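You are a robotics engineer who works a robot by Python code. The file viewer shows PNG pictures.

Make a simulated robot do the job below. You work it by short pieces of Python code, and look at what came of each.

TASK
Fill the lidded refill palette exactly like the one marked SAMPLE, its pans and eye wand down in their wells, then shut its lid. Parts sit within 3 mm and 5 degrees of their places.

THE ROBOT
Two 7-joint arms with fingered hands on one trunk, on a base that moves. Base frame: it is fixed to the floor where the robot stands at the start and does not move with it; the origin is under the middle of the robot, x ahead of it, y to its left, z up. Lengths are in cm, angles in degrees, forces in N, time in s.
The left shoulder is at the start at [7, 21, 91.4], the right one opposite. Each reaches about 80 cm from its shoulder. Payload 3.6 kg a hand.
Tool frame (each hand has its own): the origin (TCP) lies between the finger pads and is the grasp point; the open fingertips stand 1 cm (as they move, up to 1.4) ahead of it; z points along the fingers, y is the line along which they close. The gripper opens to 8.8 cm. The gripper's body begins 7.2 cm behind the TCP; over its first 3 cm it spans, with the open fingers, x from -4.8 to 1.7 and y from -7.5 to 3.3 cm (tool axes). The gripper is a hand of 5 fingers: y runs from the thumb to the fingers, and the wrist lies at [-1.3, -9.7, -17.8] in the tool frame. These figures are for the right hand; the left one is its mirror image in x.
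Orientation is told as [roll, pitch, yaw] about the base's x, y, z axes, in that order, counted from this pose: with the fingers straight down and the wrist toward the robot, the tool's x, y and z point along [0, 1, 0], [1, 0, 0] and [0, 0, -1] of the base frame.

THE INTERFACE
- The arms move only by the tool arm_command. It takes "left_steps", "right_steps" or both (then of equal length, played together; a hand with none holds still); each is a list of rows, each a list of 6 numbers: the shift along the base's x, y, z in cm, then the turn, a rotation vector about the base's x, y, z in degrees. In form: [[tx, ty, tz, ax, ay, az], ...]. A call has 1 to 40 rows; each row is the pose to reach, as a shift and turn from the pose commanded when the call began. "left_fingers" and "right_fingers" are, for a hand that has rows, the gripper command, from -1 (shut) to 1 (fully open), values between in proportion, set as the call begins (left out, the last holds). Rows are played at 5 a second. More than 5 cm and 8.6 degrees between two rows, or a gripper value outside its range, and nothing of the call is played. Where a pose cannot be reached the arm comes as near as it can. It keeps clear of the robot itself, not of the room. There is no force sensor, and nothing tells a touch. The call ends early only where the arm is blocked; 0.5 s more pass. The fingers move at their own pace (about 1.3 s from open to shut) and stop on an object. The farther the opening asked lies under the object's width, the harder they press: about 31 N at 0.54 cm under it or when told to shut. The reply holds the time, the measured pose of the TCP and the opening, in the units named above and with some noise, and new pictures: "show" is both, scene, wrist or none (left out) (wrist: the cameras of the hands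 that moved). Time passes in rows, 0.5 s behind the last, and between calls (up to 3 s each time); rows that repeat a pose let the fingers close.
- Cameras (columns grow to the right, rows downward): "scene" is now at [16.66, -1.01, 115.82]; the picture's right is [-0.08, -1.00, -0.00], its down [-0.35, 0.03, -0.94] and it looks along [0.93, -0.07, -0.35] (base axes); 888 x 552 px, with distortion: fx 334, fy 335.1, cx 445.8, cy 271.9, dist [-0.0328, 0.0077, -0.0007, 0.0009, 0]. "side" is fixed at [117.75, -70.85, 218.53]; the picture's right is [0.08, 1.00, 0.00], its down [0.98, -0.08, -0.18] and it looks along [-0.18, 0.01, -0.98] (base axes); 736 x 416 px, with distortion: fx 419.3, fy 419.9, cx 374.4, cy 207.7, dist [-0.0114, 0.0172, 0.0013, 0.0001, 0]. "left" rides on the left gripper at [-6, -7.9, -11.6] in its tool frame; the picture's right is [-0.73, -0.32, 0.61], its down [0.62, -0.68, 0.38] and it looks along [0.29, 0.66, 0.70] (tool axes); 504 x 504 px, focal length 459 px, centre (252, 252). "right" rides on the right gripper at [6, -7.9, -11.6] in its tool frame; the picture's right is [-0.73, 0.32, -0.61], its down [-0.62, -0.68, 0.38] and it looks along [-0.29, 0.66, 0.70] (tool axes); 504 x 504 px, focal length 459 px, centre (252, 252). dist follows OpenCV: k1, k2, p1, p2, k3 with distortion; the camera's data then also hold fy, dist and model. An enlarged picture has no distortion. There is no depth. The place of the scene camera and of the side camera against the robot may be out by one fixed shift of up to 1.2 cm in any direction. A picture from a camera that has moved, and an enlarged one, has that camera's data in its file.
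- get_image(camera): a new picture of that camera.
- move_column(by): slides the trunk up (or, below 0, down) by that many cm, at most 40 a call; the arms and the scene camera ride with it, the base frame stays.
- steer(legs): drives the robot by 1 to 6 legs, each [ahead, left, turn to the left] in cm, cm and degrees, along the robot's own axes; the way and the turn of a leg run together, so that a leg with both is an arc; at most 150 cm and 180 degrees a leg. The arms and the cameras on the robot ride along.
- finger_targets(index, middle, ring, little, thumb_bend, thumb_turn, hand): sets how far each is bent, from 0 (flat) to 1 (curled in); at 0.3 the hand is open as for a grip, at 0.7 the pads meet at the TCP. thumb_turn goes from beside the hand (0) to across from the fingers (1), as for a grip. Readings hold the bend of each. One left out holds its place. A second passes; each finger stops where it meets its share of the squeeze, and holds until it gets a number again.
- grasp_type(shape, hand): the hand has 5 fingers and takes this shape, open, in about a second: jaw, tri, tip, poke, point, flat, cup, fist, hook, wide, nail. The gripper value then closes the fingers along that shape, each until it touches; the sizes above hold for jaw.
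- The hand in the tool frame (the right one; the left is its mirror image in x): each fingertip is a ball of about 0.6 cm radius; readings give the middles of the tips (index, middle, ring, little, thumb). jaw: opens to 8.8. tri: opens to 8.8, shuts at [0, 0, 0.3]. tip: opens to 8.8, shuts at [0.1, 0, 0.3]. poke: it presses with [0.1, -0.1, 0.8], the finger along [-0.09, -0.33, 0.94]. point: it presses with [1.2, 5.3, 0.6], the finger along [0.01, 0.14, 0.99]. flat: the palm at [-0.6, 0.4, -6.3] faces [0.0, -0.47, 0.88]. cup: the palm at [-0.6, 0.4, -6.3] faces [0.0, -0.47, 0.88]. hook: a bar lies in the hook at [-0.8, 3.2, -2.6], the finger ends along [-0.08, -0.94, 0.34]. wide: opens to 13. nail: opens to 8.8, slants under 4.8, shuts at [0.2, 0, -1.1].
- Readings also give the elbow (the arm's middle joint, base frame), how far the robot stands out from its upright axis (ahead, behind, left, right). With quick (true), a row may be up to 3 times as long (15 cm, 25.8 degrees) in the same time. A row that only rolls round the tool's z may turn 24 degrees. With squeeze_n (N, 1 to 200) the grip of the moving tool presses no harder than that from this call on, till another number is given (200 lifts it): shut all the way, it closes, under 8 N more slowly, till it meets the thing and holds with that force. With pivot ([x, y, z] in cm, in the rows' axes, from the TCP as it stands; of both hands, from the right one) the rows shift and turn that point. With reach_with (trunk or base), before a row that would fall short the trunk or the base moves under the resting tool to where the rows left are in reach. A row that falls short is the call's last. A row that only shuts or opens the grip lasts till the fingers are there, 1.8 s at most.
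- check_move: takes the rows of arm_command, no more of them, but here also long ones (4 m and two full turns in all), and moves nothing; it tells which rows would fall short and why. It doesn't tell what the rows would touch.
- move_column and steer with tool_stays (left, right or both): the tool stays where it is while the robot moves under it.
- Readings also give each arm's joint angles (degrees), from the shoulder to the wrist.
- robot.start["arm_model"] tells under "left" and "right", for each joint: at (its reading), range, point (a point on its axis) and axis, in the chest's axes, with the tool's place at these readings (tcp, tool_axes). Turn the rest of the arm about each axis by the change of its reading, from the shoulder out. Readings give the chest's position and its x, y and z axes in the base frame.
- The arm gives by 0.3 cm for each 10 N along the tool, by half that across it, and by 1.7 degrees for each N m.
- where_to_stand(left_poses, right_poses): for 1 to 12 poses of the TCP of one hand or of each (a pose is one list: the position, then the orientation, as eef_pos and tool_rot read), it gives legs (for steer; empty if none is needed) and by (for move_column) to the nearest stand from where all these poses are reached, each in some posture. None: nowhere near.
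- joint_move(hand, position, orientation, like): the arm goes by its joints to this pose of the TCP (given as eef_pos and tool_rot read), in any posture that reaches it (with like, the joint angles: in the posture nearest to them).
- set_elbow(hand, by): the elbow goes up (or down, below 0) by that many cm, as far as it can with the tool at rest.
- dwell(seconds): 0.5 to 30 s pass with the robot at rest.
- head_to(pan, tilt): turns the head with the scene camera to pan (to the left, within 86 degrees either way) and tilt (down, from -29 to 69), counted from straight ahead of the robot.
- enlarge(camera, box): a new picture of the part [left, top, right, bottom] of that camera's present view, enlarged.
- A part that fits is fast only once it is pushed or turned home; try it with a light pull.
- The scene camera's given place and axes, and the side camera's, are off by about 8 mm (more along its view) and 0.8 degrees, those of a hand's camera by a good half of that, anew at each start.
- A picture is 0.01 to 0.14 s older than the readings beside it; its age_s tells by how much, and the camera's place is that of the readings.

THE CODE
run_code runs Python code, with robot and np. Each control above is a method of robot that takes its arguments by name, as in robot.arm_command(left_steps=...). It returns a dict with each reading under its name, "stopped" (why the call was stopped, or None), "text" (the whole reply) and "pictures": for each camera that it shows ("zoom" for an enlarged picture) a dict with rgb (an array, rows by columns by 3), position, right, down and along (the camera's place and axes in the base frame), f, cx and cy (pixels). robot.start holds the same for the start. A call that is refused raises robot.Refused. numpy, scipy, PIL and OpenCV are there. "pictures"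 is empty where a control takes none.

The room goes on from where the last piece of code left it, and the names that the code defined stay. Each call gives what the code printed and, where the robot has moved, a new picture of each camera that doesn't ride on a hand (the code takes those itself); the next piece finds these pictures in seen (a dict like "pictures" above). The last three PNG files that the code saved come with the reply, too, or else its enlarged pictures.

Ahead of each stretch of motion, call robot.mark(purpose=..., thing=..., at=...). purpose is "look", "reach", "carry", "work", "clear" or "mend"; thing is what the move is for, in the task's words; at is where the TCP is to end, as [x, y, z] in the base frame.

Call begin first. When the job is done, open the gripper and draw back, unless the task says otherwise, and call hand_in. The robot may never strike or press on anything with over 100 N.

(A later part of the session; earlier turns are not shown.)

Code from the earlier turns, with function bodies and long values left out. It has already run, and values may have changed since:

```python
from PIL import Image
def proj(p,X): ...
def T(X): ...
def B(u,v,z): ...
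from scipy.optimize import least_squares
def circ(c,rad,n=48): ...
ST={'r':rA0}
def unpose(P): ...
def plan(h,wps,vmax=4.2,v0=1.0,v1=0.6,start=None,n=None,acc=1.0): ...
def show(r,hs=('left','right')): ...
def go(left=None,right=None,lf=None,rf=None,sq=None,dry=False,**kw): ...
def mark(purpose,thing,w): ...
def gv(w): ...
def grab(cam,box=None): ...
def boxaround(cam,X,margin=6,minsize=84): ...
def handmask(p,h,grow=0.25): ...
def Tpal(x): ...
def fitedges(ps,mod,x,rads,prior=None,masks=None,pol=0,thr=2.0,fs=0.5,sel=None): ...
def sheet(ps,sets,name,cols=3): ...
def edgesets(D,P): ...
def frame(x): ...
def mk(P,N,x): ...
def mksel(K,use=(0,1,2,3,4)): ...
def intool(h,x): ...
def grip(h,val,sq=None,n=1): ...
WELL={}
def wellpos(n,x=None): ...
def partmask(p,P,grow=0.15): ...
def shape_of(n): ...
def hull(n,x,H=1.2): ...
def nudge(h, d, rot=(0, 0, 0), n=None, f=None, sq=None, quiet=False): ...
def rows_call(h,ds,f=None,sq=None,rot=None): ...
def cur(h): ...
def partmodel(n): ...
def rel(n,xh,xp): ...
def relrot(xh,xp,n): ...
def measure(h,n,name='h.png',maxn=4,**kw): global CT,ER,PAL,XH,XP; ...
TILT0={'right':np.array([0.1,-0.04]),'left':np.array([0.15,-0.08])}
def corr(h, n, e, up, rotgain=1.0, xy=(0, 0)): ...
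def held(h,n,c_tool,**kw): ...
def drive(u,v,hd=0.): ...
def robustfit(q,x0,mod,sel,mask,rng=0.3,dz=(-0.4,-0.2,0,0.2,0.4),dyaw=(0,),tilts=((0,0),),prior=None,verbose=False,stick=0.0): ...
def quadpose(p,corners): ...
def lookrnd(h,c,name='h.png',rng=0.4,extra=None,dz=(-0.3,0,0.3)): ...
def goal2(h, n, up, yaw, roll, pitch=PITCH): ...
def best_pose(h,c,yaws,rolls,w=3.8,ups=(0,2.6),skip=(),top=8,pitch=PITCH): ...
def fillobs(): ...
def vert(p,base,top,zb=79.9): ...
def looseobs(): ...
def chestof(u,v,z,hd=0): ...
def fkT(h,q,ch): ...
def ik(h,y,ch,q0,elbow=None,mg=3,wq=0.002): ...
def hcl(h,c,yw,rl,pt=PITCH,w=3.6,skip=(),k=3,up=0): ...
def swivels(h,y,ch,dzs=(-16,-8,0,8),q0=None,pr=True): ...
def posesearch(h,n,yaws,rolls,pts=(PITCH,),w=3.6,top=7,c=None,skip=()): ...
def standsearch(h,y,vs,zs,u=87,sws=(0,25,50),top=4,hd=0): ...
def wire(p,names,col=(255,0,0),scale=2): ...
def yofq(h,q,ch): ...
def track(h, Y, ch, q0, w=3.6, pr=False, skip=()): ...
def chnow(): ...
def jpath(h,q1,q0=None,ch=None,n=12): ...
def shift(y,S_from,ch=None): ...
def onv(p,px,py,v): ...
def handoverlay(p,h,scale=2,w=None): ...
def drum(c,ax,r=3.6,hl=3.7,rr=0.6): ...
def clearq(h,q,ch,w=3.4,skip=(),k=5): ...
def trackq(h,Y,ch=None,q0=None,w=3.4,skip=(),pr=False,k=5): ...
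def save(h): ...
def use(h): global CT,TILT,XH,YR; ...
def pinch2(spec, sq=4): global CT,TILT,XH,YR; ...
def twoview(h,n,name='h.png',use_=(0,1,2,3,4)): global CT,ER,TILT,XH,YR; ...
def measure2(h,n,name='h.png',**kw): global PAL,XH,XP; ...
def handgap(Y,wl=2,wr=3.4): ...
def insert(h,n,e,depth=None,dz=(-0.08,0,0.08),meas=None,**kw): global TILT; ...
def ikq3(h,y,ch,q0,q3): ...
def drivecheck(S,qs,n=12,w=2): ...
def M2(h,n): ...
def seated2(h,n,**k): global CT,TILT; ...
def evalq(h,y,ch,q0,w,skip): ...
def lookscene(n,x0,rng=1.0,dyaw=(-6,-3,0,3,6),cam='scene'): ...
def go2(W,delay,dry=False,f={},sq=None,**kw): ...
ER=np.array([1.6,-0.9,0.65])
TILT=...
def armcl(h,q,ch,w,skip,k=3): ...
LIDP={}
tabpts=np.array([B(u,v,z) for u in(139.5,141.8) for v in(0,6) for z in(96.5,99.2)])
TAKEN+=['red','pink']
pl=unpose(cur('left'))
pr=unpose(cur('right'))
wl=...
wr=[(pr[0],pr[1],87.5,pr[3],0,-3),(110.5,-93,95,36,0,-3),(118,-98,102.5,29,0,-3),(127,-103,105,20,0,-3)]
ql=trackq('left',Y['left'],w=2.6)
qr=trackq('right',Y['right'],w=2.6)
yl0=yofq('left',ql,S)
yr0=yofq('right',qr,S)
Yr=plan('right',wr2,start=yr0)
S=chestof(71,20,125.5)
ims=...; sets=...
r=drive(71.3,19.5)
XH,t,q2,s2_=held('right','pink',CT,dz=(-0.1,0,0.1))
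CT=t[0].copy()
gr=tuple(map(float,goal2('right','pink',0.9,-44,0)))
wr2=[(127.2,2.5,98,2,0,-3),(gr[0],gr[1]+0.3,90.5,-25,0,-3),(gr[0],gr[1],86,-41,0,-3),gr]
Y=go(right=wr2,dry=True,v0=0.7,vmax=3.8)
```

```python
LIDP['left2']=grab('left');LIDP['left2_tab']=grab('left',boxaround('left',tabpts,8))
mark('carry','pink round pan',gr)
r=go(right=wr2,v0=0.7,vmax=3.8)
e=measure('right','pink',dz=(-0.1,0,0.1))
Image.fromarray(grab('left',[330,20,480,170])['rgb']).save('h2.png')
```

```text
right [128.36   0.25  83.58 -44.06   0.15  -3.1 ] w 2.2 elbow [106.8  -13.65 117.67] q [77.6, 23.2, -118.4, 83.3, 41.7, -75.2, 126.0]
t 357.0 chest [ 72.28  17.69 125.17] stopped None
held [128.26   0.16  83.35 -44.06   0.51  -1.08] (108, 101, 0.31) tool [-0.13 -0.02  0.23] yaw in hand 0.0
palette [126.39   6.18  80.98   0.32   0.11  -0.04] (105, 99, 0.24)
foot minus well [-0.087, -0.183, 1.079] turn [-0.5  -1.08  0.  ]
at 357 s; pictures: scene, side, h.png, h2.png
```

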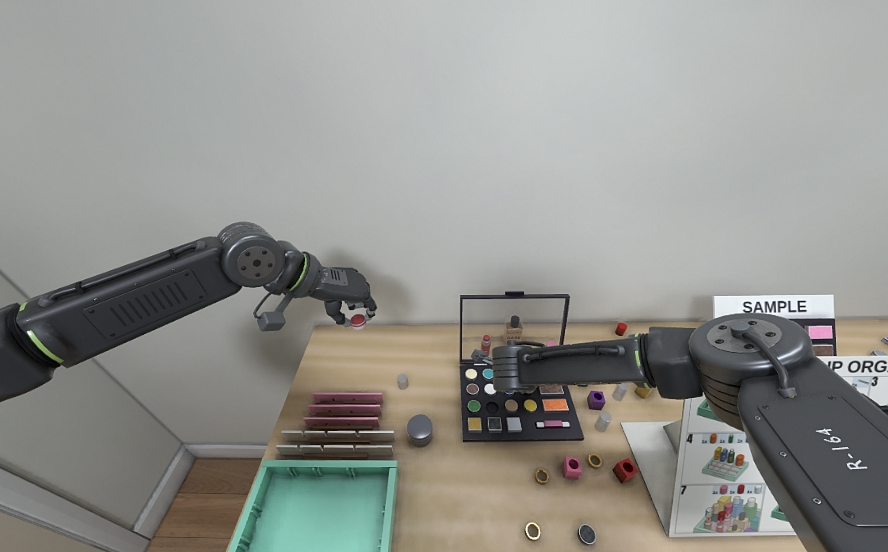

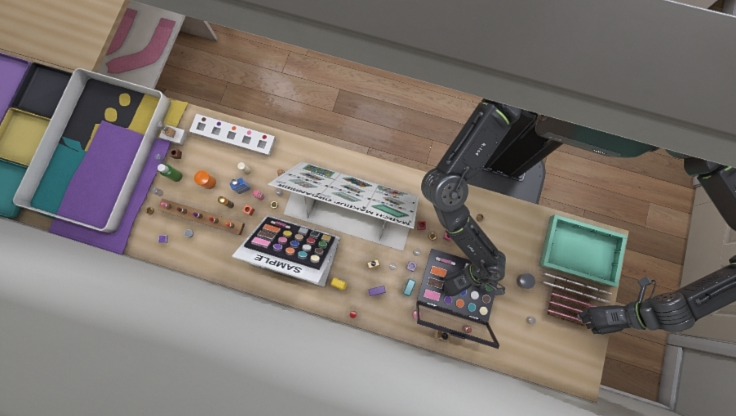

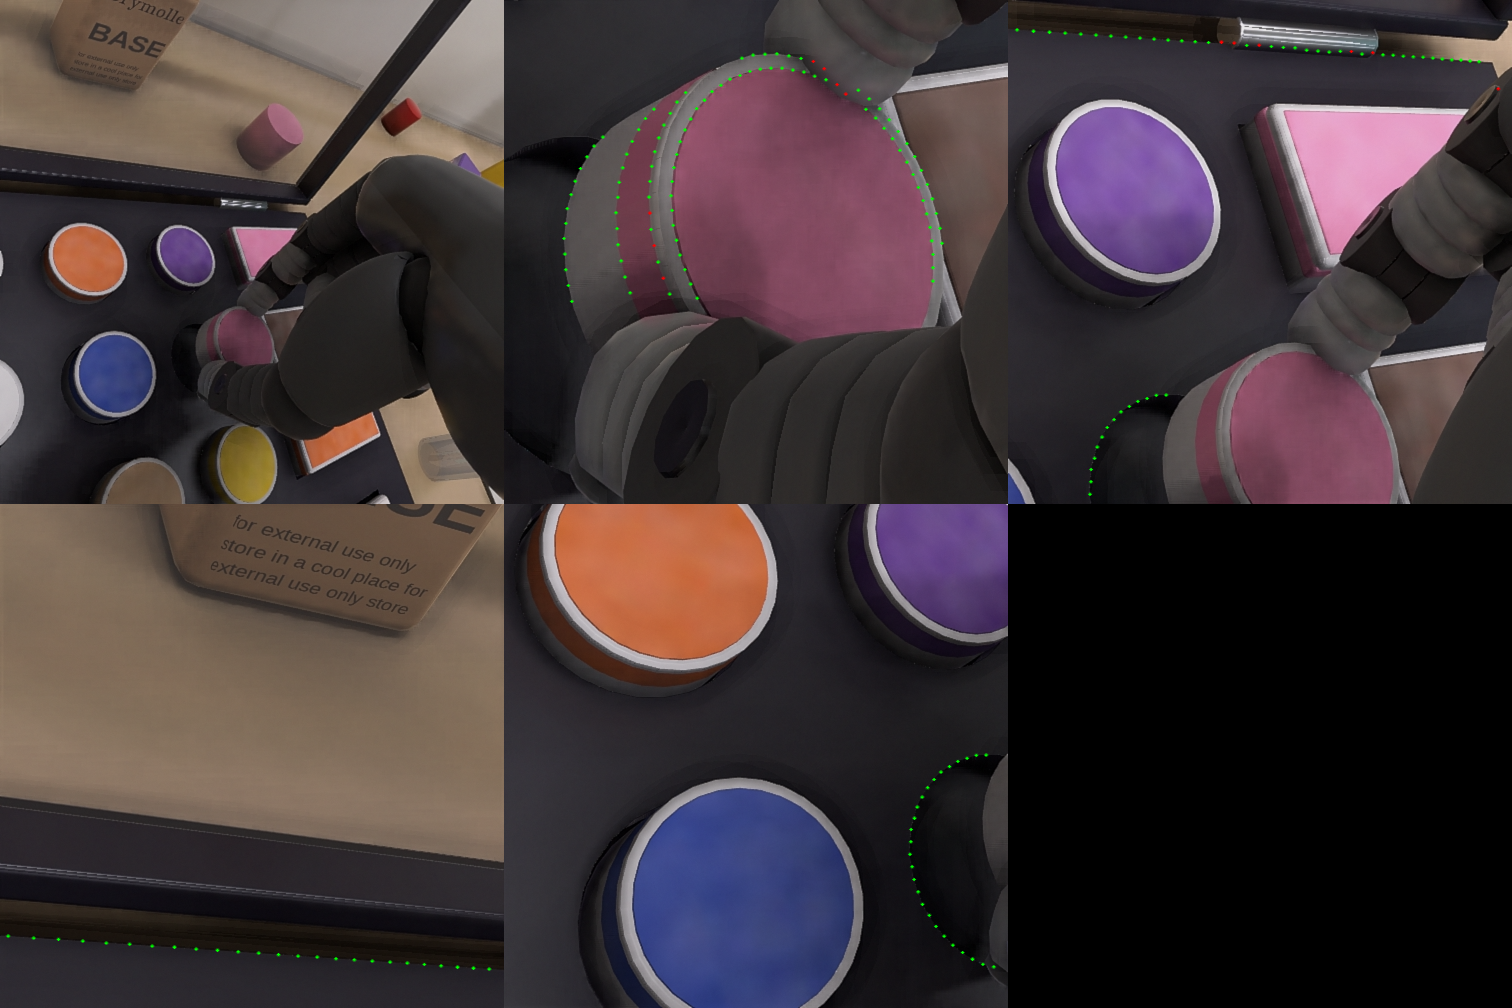

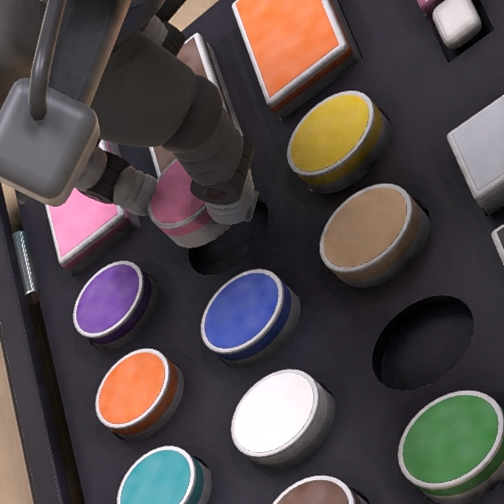

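```python
PALO=np.array([126.12,6.33,81.0,0.1]);TRNG=(-0.06,0,0.06,0.12);e2=twoview('right','pink','h2.png')
def panfit(cam,n,xp,m=None):
    P,N,K=partmodel(n);mod=lambda x:mk(P,N,x);x0=np.r_[wellpos(n,xp)+[0,0,0.83],xp[3],0,0];rd=shape_of(n)=='round'
    q=grab(cam,boxaround(cam,mod(x0)[0],10));m=handmask(q,'left',0.1)|handmask(q,'right',0.1)
    x,D,st=robustfit(q,x0,mod,mksel(K,(0,1,2,3)),m,0.15,(0,),prior=lambda x:np.r_[(x[3]-x0[3])*(10 if rd else 0.1),x[4:]/10])
    o,R=Tpal(xp);L=R.T@(frame(x)[0]-o)-WELL[n];print(cam,n,'top minus well',L.round(2).tolist(),'turn',relrot(x,xp,n).round(1).tolist(),st);return x,q,edgesets(D,mod(x)[0])[0]
for n in('blue','orange','purple'): panfit('right',n,XP)
```

```text
other cam palette [126.18   6.46  80.99   0.18   0.03  -0.08] (100, 96, 0.11)
two views: score 99 tool [-0.13 -0.02  0.23] foot minus well [-0.086, -0.183, 1.078] turn [-0.52 -1.11  0.  ]
right blue top minus well [0.03, -0.06, 0.83] turn [-0.5, -0.2, 0.0] (155, 154, 0.31)
right orange top minus well [-0.05, 0.03, 0.84] turn [-0.4, -0.5, 0.0] (159, 158, 0.32)
right purple top minus well [-0.03, 0.05, 0.86] turn [-0.4, -0.3, 0.0] (163, 155, 0.35)
at 357 s; pictures: h2.png
```

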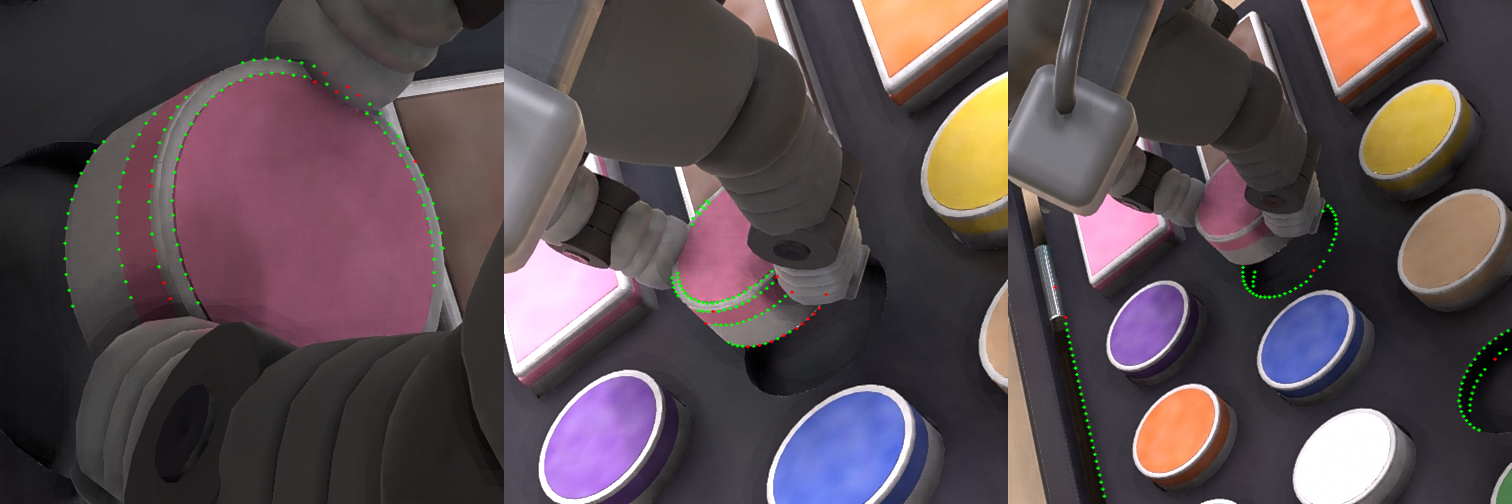

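```python
mark('carry','pink round pan',(128.45,0.43,82.15))
d,rot=corr('right','pink',e,0.13,0.6);print(d,rot)
nudge('right',d,rot,n=3);TILT=TILT*0.4;PALO=XPO[:4].copy()
e=measure('right','pink',dz=(-0.08,0,0.08));e2=twoview('right','pink','h2.png')
```

```text
[ 0.1   0.18 -0.95] [0.31 0.67 0.  ]
t 358.2 right [128.27   0.84  82.49 -43.95  -0.28  -2.62] moved [-0.09  0.59 -1.09] asked [ 0.1   0.18 -0.95] w 2.15
held [128.13   0.72  82.26 -43.95  -0.62  -0.91] (102, 90, 0.33) tool [-0.18 -0.03  0.23] yaw in hand 0.0
Traceback (most recent call last):
  File "code70", line 39, in lookpal
    x,D,st=fitedges(ps,mod,x,(3,2),masks=[masks(q,x) for q in ps],prior=pr,thr=1.5)
           ~~~~~~~~^^^^^^^^^^^^^^^^^^^^^^^^^^^^^^^^^^^^^^^^^^^^^^^^^^^^^^^^^^^^^^^^
  File "code25", line 46, in fitedges
    x=least_squares(g,x,x_scale=0.1,max_nfev=30).x
      ~~~~~~~~~~~~~^^^^^^^^^^^^^^^^^^^^^^^^^^^^^
  File "code25", line 44, in g
    rr=f(x)/sc;rr=np.sign(rr)*np.sqrt(np.log1p(rr**2))
       ~^^^
  File "code25", line 41, in f
    P=mod(x)[0];return np.concatenate([((proj(p,P[ok])-e[ok])*n[ok]).sum(1) for p,e,n,ok in D if ok.any()])
                       ~~~~~~~~~~~~~~^^^^^^^^^^^^^^^^^^^^^^^^^^^^^^^^^^^^^^^^^^^^^^^^^^^^^^^^^^^^^^^^^^^^^^
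ValueError: need at least one array to concatenate
at 358 s; pictures: scene, side, 2226_zoom.png, 2229_zoom.png, 2230_zoom.png
```

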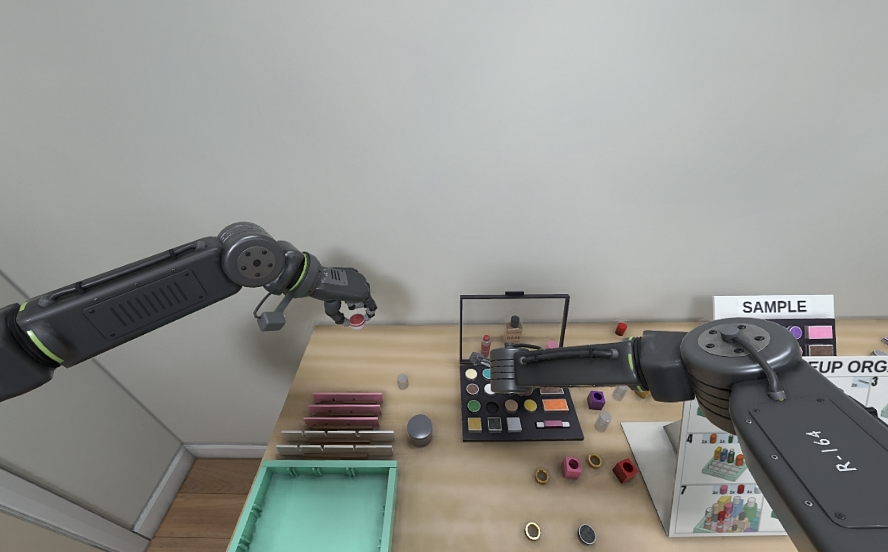

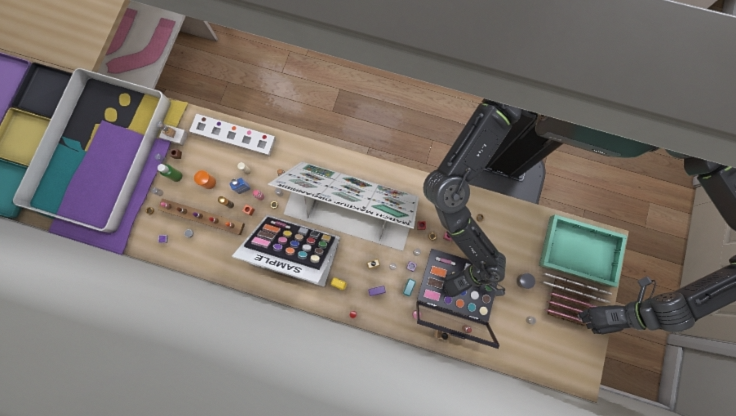

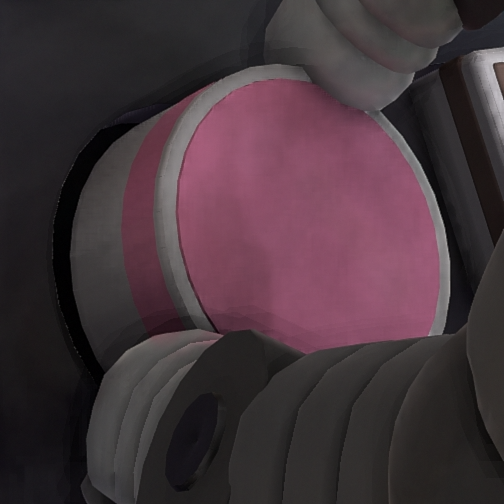

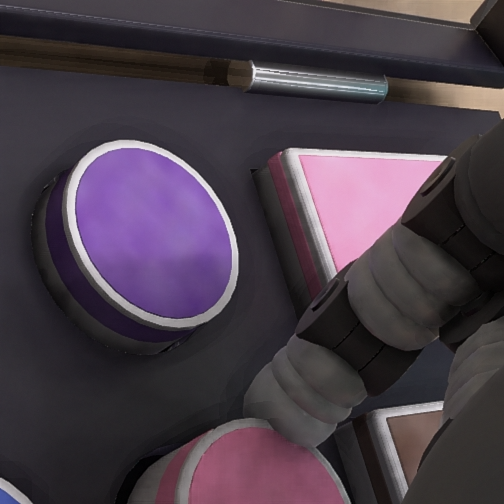

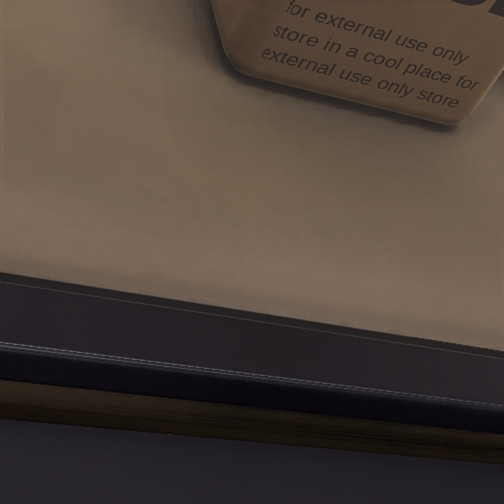

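```python
OFFS={'blue':(0.03,-0.06,0.83),'orange':(-0.05,0.03,0.84),'purple':(-0.03,0.05,0.86)}
def palbypans(cam,names,x0,n,heldP):
    Ls=[];Xs=[]
    for f_ in names:
        P,N,K=partmodel(f_);mod=lambda x:mk(P,N,x);xs=np.r_[wellpos(f_,x0)+[0,0,0.83],x0[3],0,0]
        q=grab(cam,boxaround(cam,mod(xs)[0],25));m=handmask(q,cam,0.1)
        x,D,st=robustfit(q,xs,mod,mksel(K,(0,1,2,3)),m,0.5,(0,),prior=lambda x:np.r_[(x[3]-xs[3])*10,x[4:]/10]);Xs.append(x[:3]);Ls.append(WELL[f_]+OFFS[f_])
    def f(x):
        o,R=Tpal(x);return np.r_[(np.array([T(R@L+o) for L in Ls])-Xs).ravel()/0.02,(x[4:]-TILT0[cam])/0.1,(x[3]-x0[3])/0.3]
    s=least_squares(f,x0);x1=s.x;print('by pans',x1,np.abs(s.fun).max().round(1))
    Pw,Nw=circ(WELL[n],1.35,90);wm=lambda x:mk(Pw,Nw,x)
    q=grab(cam,boxaround(cam,wm(x1)[0],15));m=handmask(q,cam,0.1)|partmask(q,heldP,0.0)
    x2,D,st=fitedges([q],wm,x1,(5,3,2),masks=[m],thr=1,prior=lambda x:(x-x1)/[0.05,0.05,0.01,0.01,0.01,0.01]);print('with rim',x2,st)
    return x1,x2,q,edgesets(D,wm(x2)[0])[0]
def measure3(h,n,names,**kw):
    global XH,CT,XP,ER
    XH,t,q1,s1_=held(h,n,CT,**kw);CT=t[0].copy()
    x1,XP,q,s_=palbypans(h,names,XP,n,hull(n,XH));e=rel(n,XH,XP);ER=relrot(XH,XP,n)
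    print('foot minus well: by pans',rel(n,XH,x1).round(3).tolist(),'with rim',e.round(3).tolist(),'turn',ER);sheet([grab(h),q1,q],[[],s1_,s_],'h.png');return e
XP=np.array([126.39,6.3,80.98,0.32,0.11,-0.04])
e=measure3('right','pink',('blue','orange','purple'),dz=(-0.08,0,0.08));e2=twoview('right','pink','h2.png')
```

```text
held [128.13   0.72  82.26 -43.95  -0.6   -0.91] (102, 88, 0.34) tool [-0.19 -0.03  0.23] yaw in hand 0.0
by pans [126.25   6.45  80.83   0.36   0.11  -0.03] 0.3
with rim [126.24   6.44  80.83   0.36   0.11  -0.04] (30, 30, 0.34)
foot minus well: by pans [-0.1, 0.09, 0.142] with rim [-0.098, 0.092, 0.14] turn [-1.17 -0.2   0.  ]
other cam palette [126.17   6.47  81.     0.15   0.07  -0.11] (79, 77, 0.1)
two views: score 82 tool [-0.2  -0.02  0.26] foot minus well [-0.086, 0.067, 0.115] turn [-1.37 -0.47  0.  ]
at 358 s; pictures: h.png, h2.png
```

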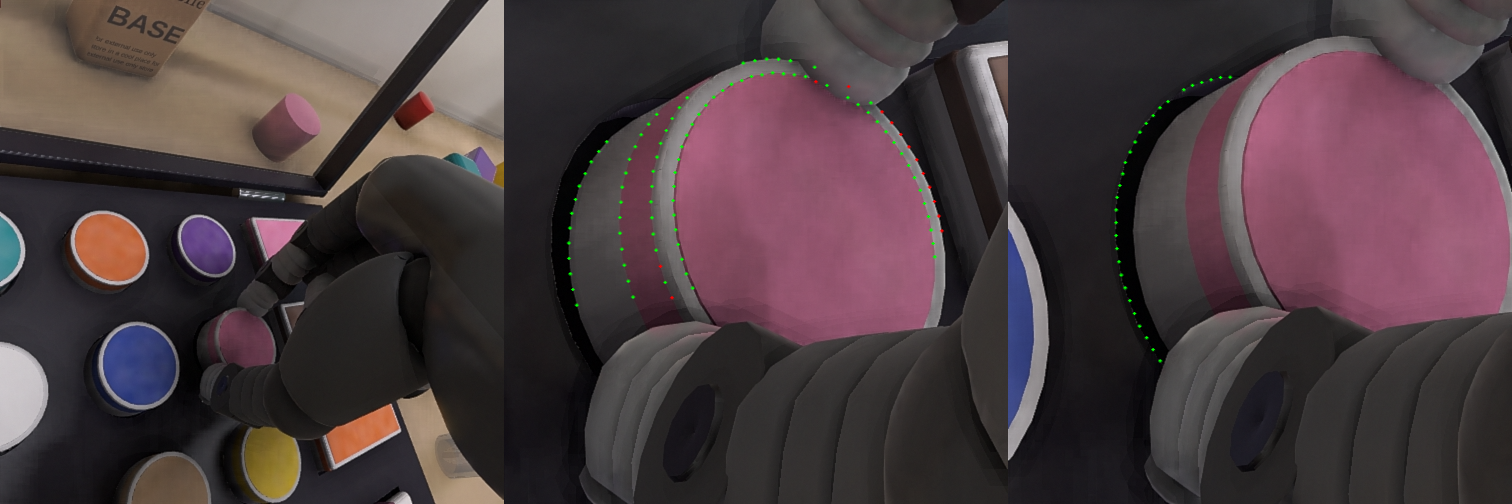

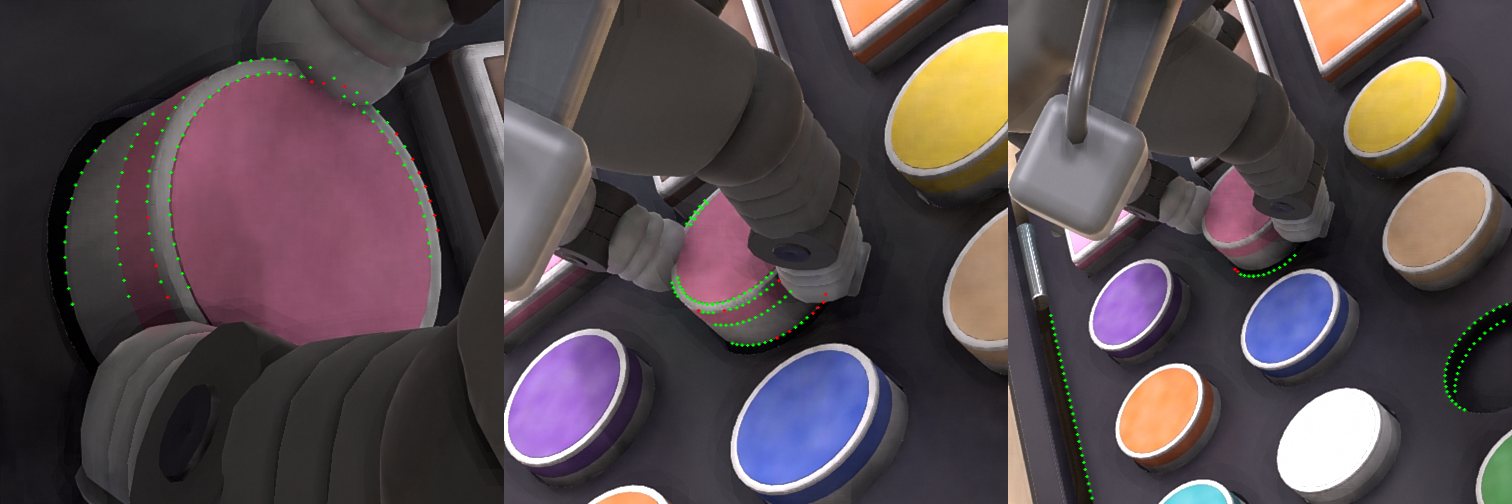

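```python
nudge('right',(0.09,-0.075,-0.07),n=1)
e=measure3('right','pink',('blue','orange','purple'),dz=(-0.08,0,0.08));e2=twoview('right','pink','h2.png')
```

```text
t 358.7 right [128.46   0.87  82.62 -43.8   -0.32  -2.62] moved [0.19 0.03 0.12] asked [ 0.09 -0.07 -0.07] w 2.15
held [128.32   0.75  82.39 -43.8   -0.68  -0.91] (101, 88, 0.26) tool [-0.19 -0.03  0.23] yaw in hand 0.0
by pans [126.39   6.5   80.98   0.22   0.08  -0.  ] 1.8
with rim [126.39   6.49  80.98   0.22   0.08  -0.  ] (27, 27, 0.37)
foot minus well: by pans [-0.044, 0.068, 0.114] with rim [-0.042, 0.078, 0.112] turn [-1.2  -0.18  0.  ]
other cam palette [126.18   6.47  81.     0.17   0.08  -0.1 ] (74, 74, 0.1)
two views: score 88 tool [-0.2  -0.01  0.27] foot minus well [-0.026, 0.046, 0.077] turn [-1.41 -0.55  0.  ]
at 359 s; pictures: scene, side, h.png, h2.png
```

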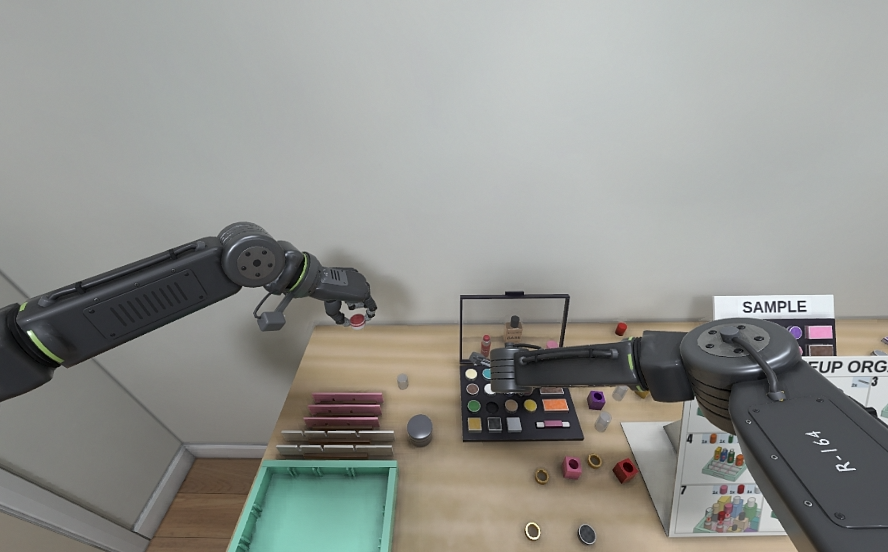

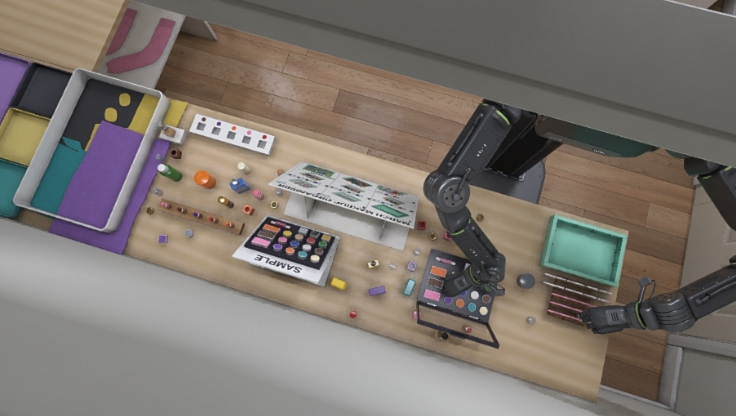

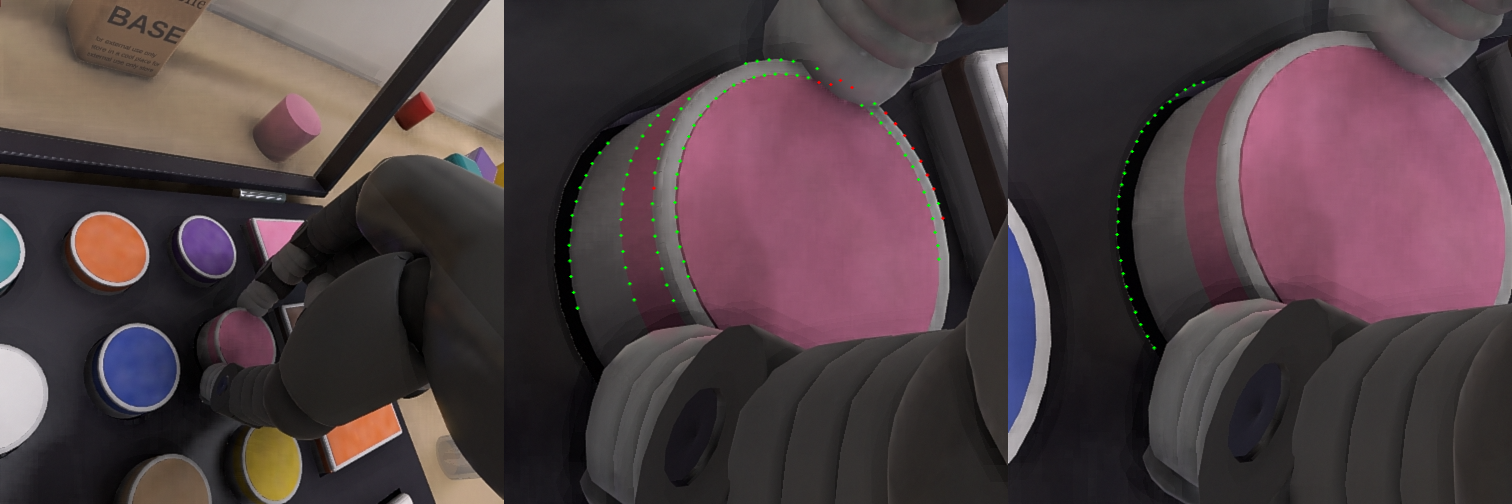

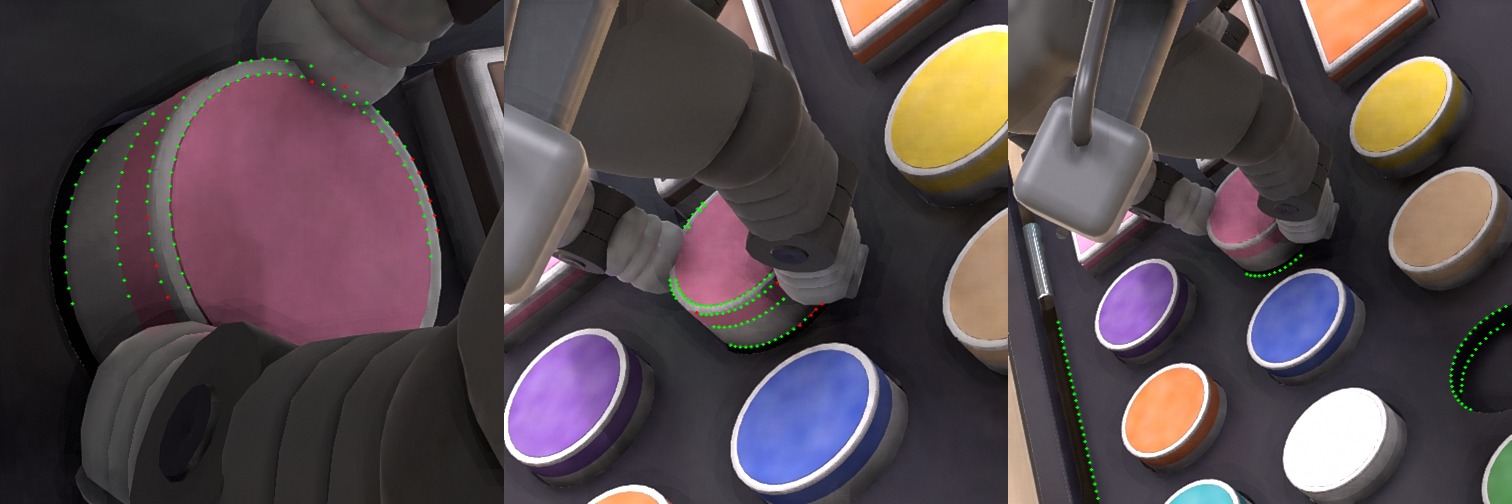

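```python
r=rows_call('right',[(0.035,-0.06,-0.06),(0.035,-0.06,-0.24),(0.035,-0.06,-0.41)])
XH,t,q1,s1_=held('right','pink',CT,dz=(-0.08,0,0.08),use=(0,1,2,3),tilts=((0,0),(-5,0),(5,0)));CT=t[0].copy()
try:
    x1,XP,q,s_=palbypans('right',('blue','orange','purple'),XP,'pink',hull('pink',XH));print(rel('pink',XH,x1),relrot(XH,x1,'pink'))
except Exception as ex: print(ex)
sheet([grab('right'),q1,grab('left',[360,45,444,129])],[[],s1_,[]],'h.png')
```

```text
t 359.6 right [128.57   0.7   82.22 -43.9   -0.28  -2.61] moved [ 0.11 -0.18 -0.39] asked [ 0.04 -0.06 -0.41] w 1.97
held [128.37   0.51  81.96 -43.9    6.43  -2.54] (91, 77, 0.42) tool [-0.28 -0.03  0.26] yaw in hand 0.0
by pans [126.43   6.41  80.9    0.35   0.11  -0.03] 0.4
need at least one array to concatenate
at 360 s; pictures: scene, side, h.png
```

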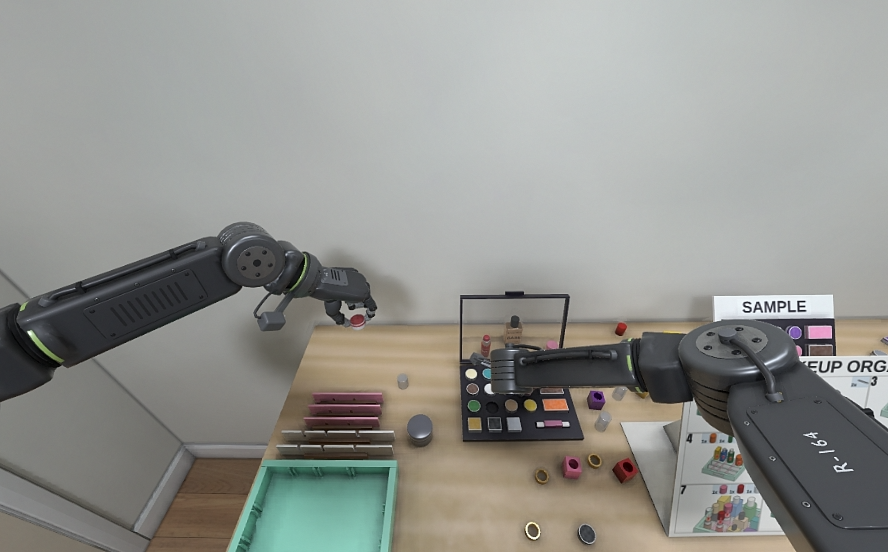

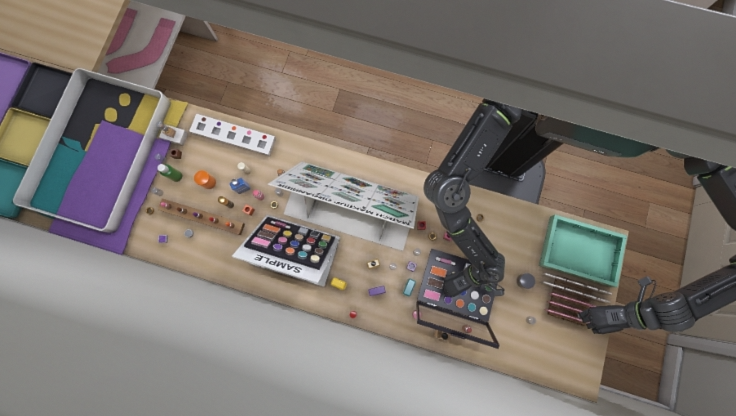

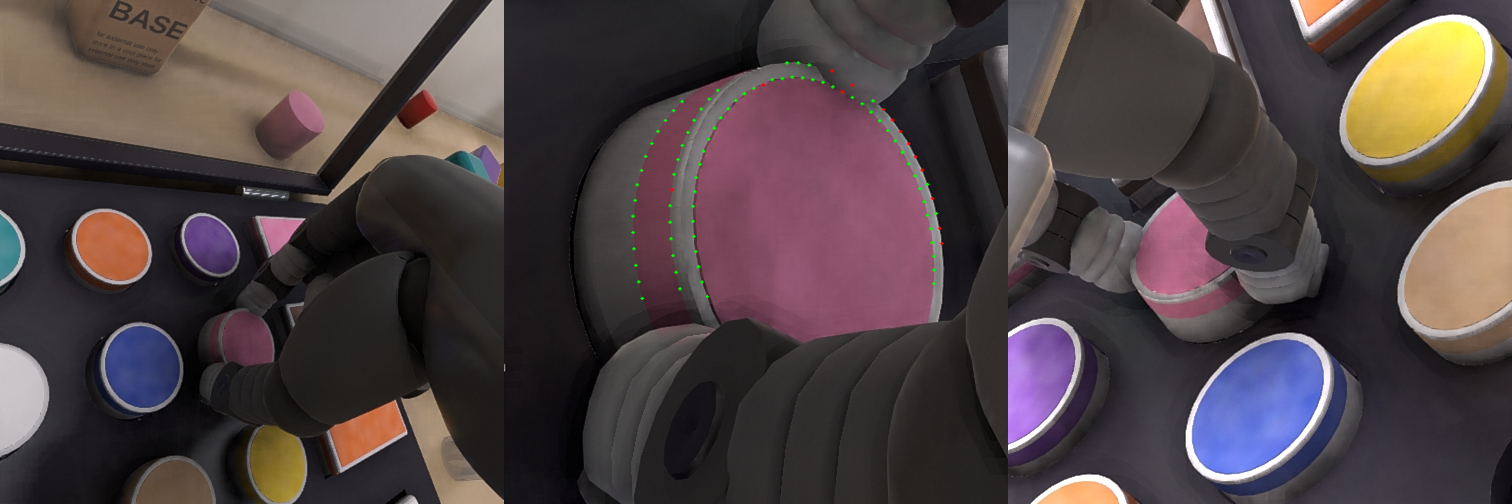

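```python
XP=np.array([126.43,6.41,80.9,0.35,0.11,-0.03]);print(rel('pink',XH,XP),relrot(XH,XP,'pink'))
e2=twoview('right','pink','h2.png',use_=(0,1,2,3))
```

```text
[ 0.1  -0.   -0.22] [ 2.72 -6.26  0.  ]
other cam palette [126.2    6.45  80.96   0.3    0.16  -0.08] (62, 62, 0.07)
two views: score 60 tool [-0.24 -0.09  0.17] foot minus well [0.078, 0.087, -0.134] turn [ 3.22 -6.5   0.  ]
at 360 s; pictures: h2.png
```

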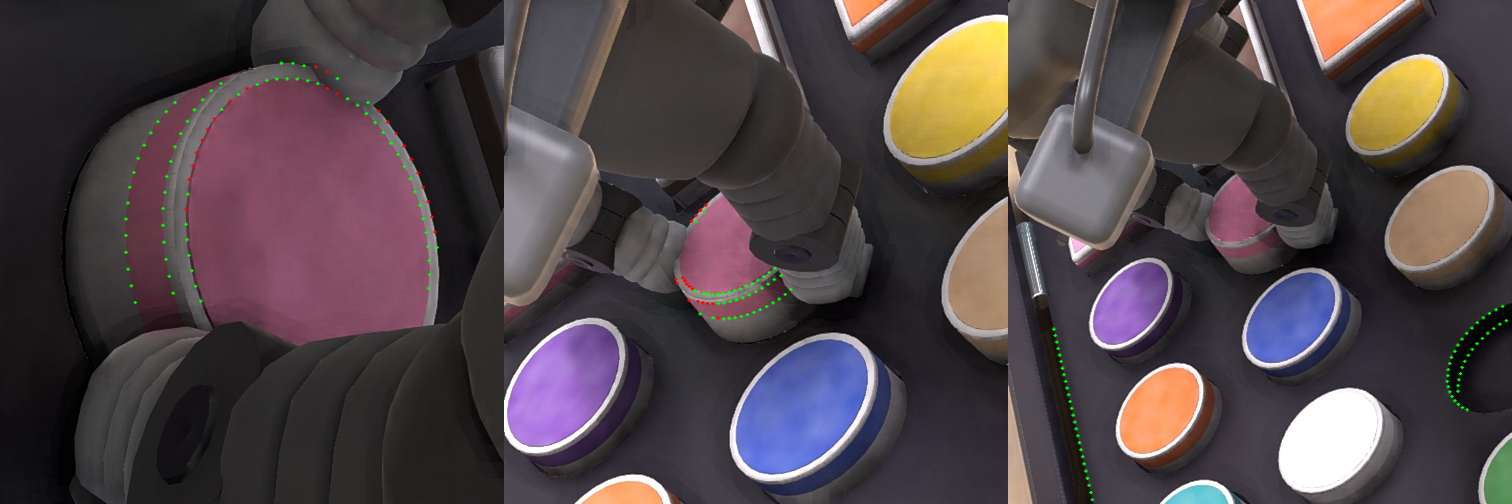

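```python
mark('mend','pink round pan',(128.44,0.66,82.2))
r=rows_call('right',[(-0.08,-0.03,0.04),(-0.13,-0.045,0.04),(-0.13,-0.045,0.0)])
def measure4(h,n,names,**kw):
    global XH,CT,XP,ER
    XH,t,q1,s1_=held(h,n,CT,**kw);CT=t[0].copy();Ls=[];Xs=[];x0=XP.copy()
    for f_ in names:
        P,N,K=partmodel(f_);mod=lambda x:mk(P,N,x);xs=np.r_[wellpos(f_,x0)+[0,0,0.83],x0[3],0,0];rd=shape_of(f_)=='round'
        q=grab(h,boxaround(h,mod(xs)[0],25));m=handmask(q,h,0.1)
        x,D,st=robustfit(q,xs,mod,mksel(K,(0,1,2,3)),m,0.5,(0,),prior=lambda x:np.r_[(x[3]-xs[3])*(10 if rd else 0.1),x[4:]/10]);Xs.append(x[:3]);Ls.append(WELL[f_]+OFFS[f_])
    def f(x):
        o,R=Tpal(x);return np.r_[(np.array([T(R@L+o) for L in Ls])-Xs).ravel()/0.02,(x[4:]-TILT0[h])/0.1,(x[3]-x0[3])/0.3]
    s=least_squares(f,x0);XP=s.x;e=rel(n,XH,XP);ER=relrot(XH,XP,n);print('by pans',XP,np.abs(s.fun).max().round(1),'foot minus well',e.round(3).tolist(),'turn',ER)
    o='left' if h=='right' else 'right';c=proj(grab(o),B(*XH[:3]))[0];b0=np.clip(c-42,0,420)
    sheet([grab(h),q1,grab(o,[*b0,*(b0+84)])],[[],s1_,[]],'h.png');return e
CT=np.array([-0.26,-0.03,0.26]);TILT=np.array([3.,-1.5])
e=measure4('right','pink',('blue','orange','purple'),dz=(-0.08,0,0.08),use=(0,1,2,3),tilts=((0,0),(-3,1),(3,-1)))
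```

```text
t 360.5 right [128.25   0.59  82.13 -43.88  -0.22  -2.5 ] moved [-0.32 -0.11 -0.09] asked [-0.13 -0.04  0.  ] w 2.11
held [128.12   0.42  81.86 -43.88   3.91  -1.13] (95, 79, 0.38) tool [-0.21  0.01  0.27] yaw in hand 0.0
by pans [126.21   6.35  80.89   0.4    0.11  -0.03] 0.4 foot minus well [0.0, -0.052, -0.312] turn [ 1.9 -3.5  0. ]
at 361 s; pictures: scene, side, h.png
```

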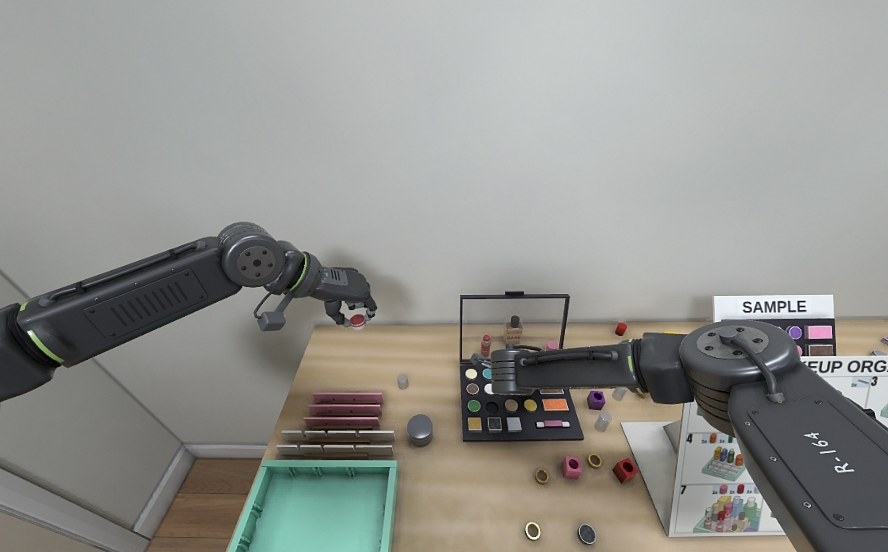

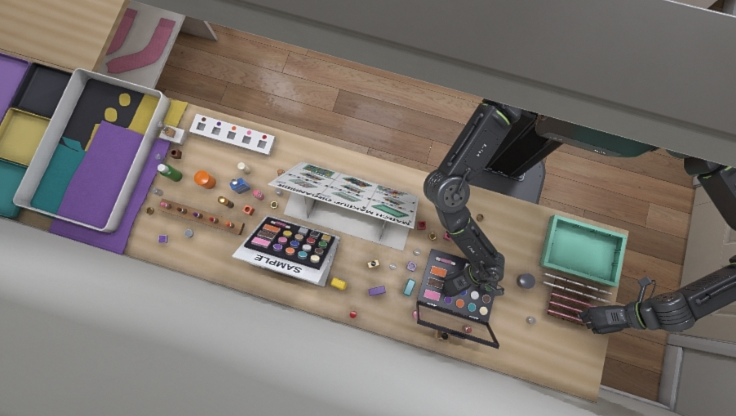

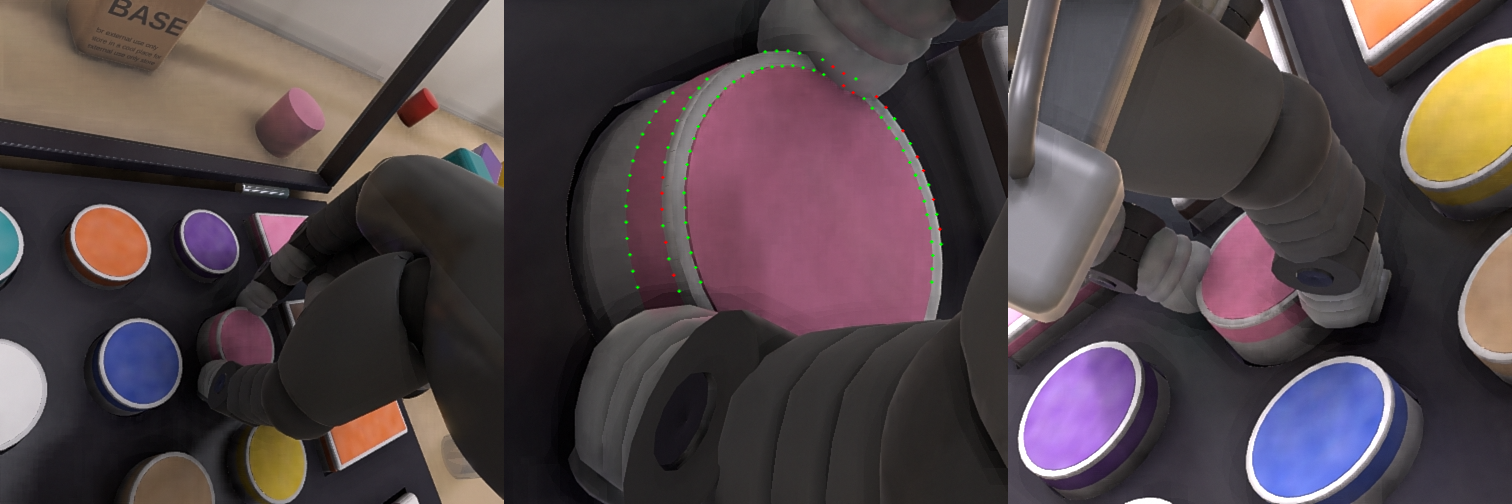

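```python
mark('clear','pink round pan',(128.25,0.59,82.13))
r=grip('right',gv(3.1))
CT=intool('right',np.r_[wellpos('pink',XP)+[0,0,0.83],0,0,0])[0];TILT=np.zeros(2)
e=measure4('right','pink',('blue','orange','purple'),dz=(-0.08,0,0.08),use=(0,1,2,3))
```

```text
t 362.0 w 3.27 tips [0.0, 2.11, 0.36] [0.16, -2.32, 0.19] [128.45   0.4   82.15 -44.05  -0.19  -2.52]
held [128.36   0.37  81.75 -44.05  -0.2   -0.5 ] (101, 95, 0.45) tool [-0.09 -0.06  0.4 ] yaw in hand 0.0
by pans [126.36   6.26  80.94   0.34   0.11  -0.03] 0.4 foot minus well [0.023, -0.065, -0.48] turn [-0.61 -0.19  0.  ]
at 362 s; pictures: scene, side, h.png
```

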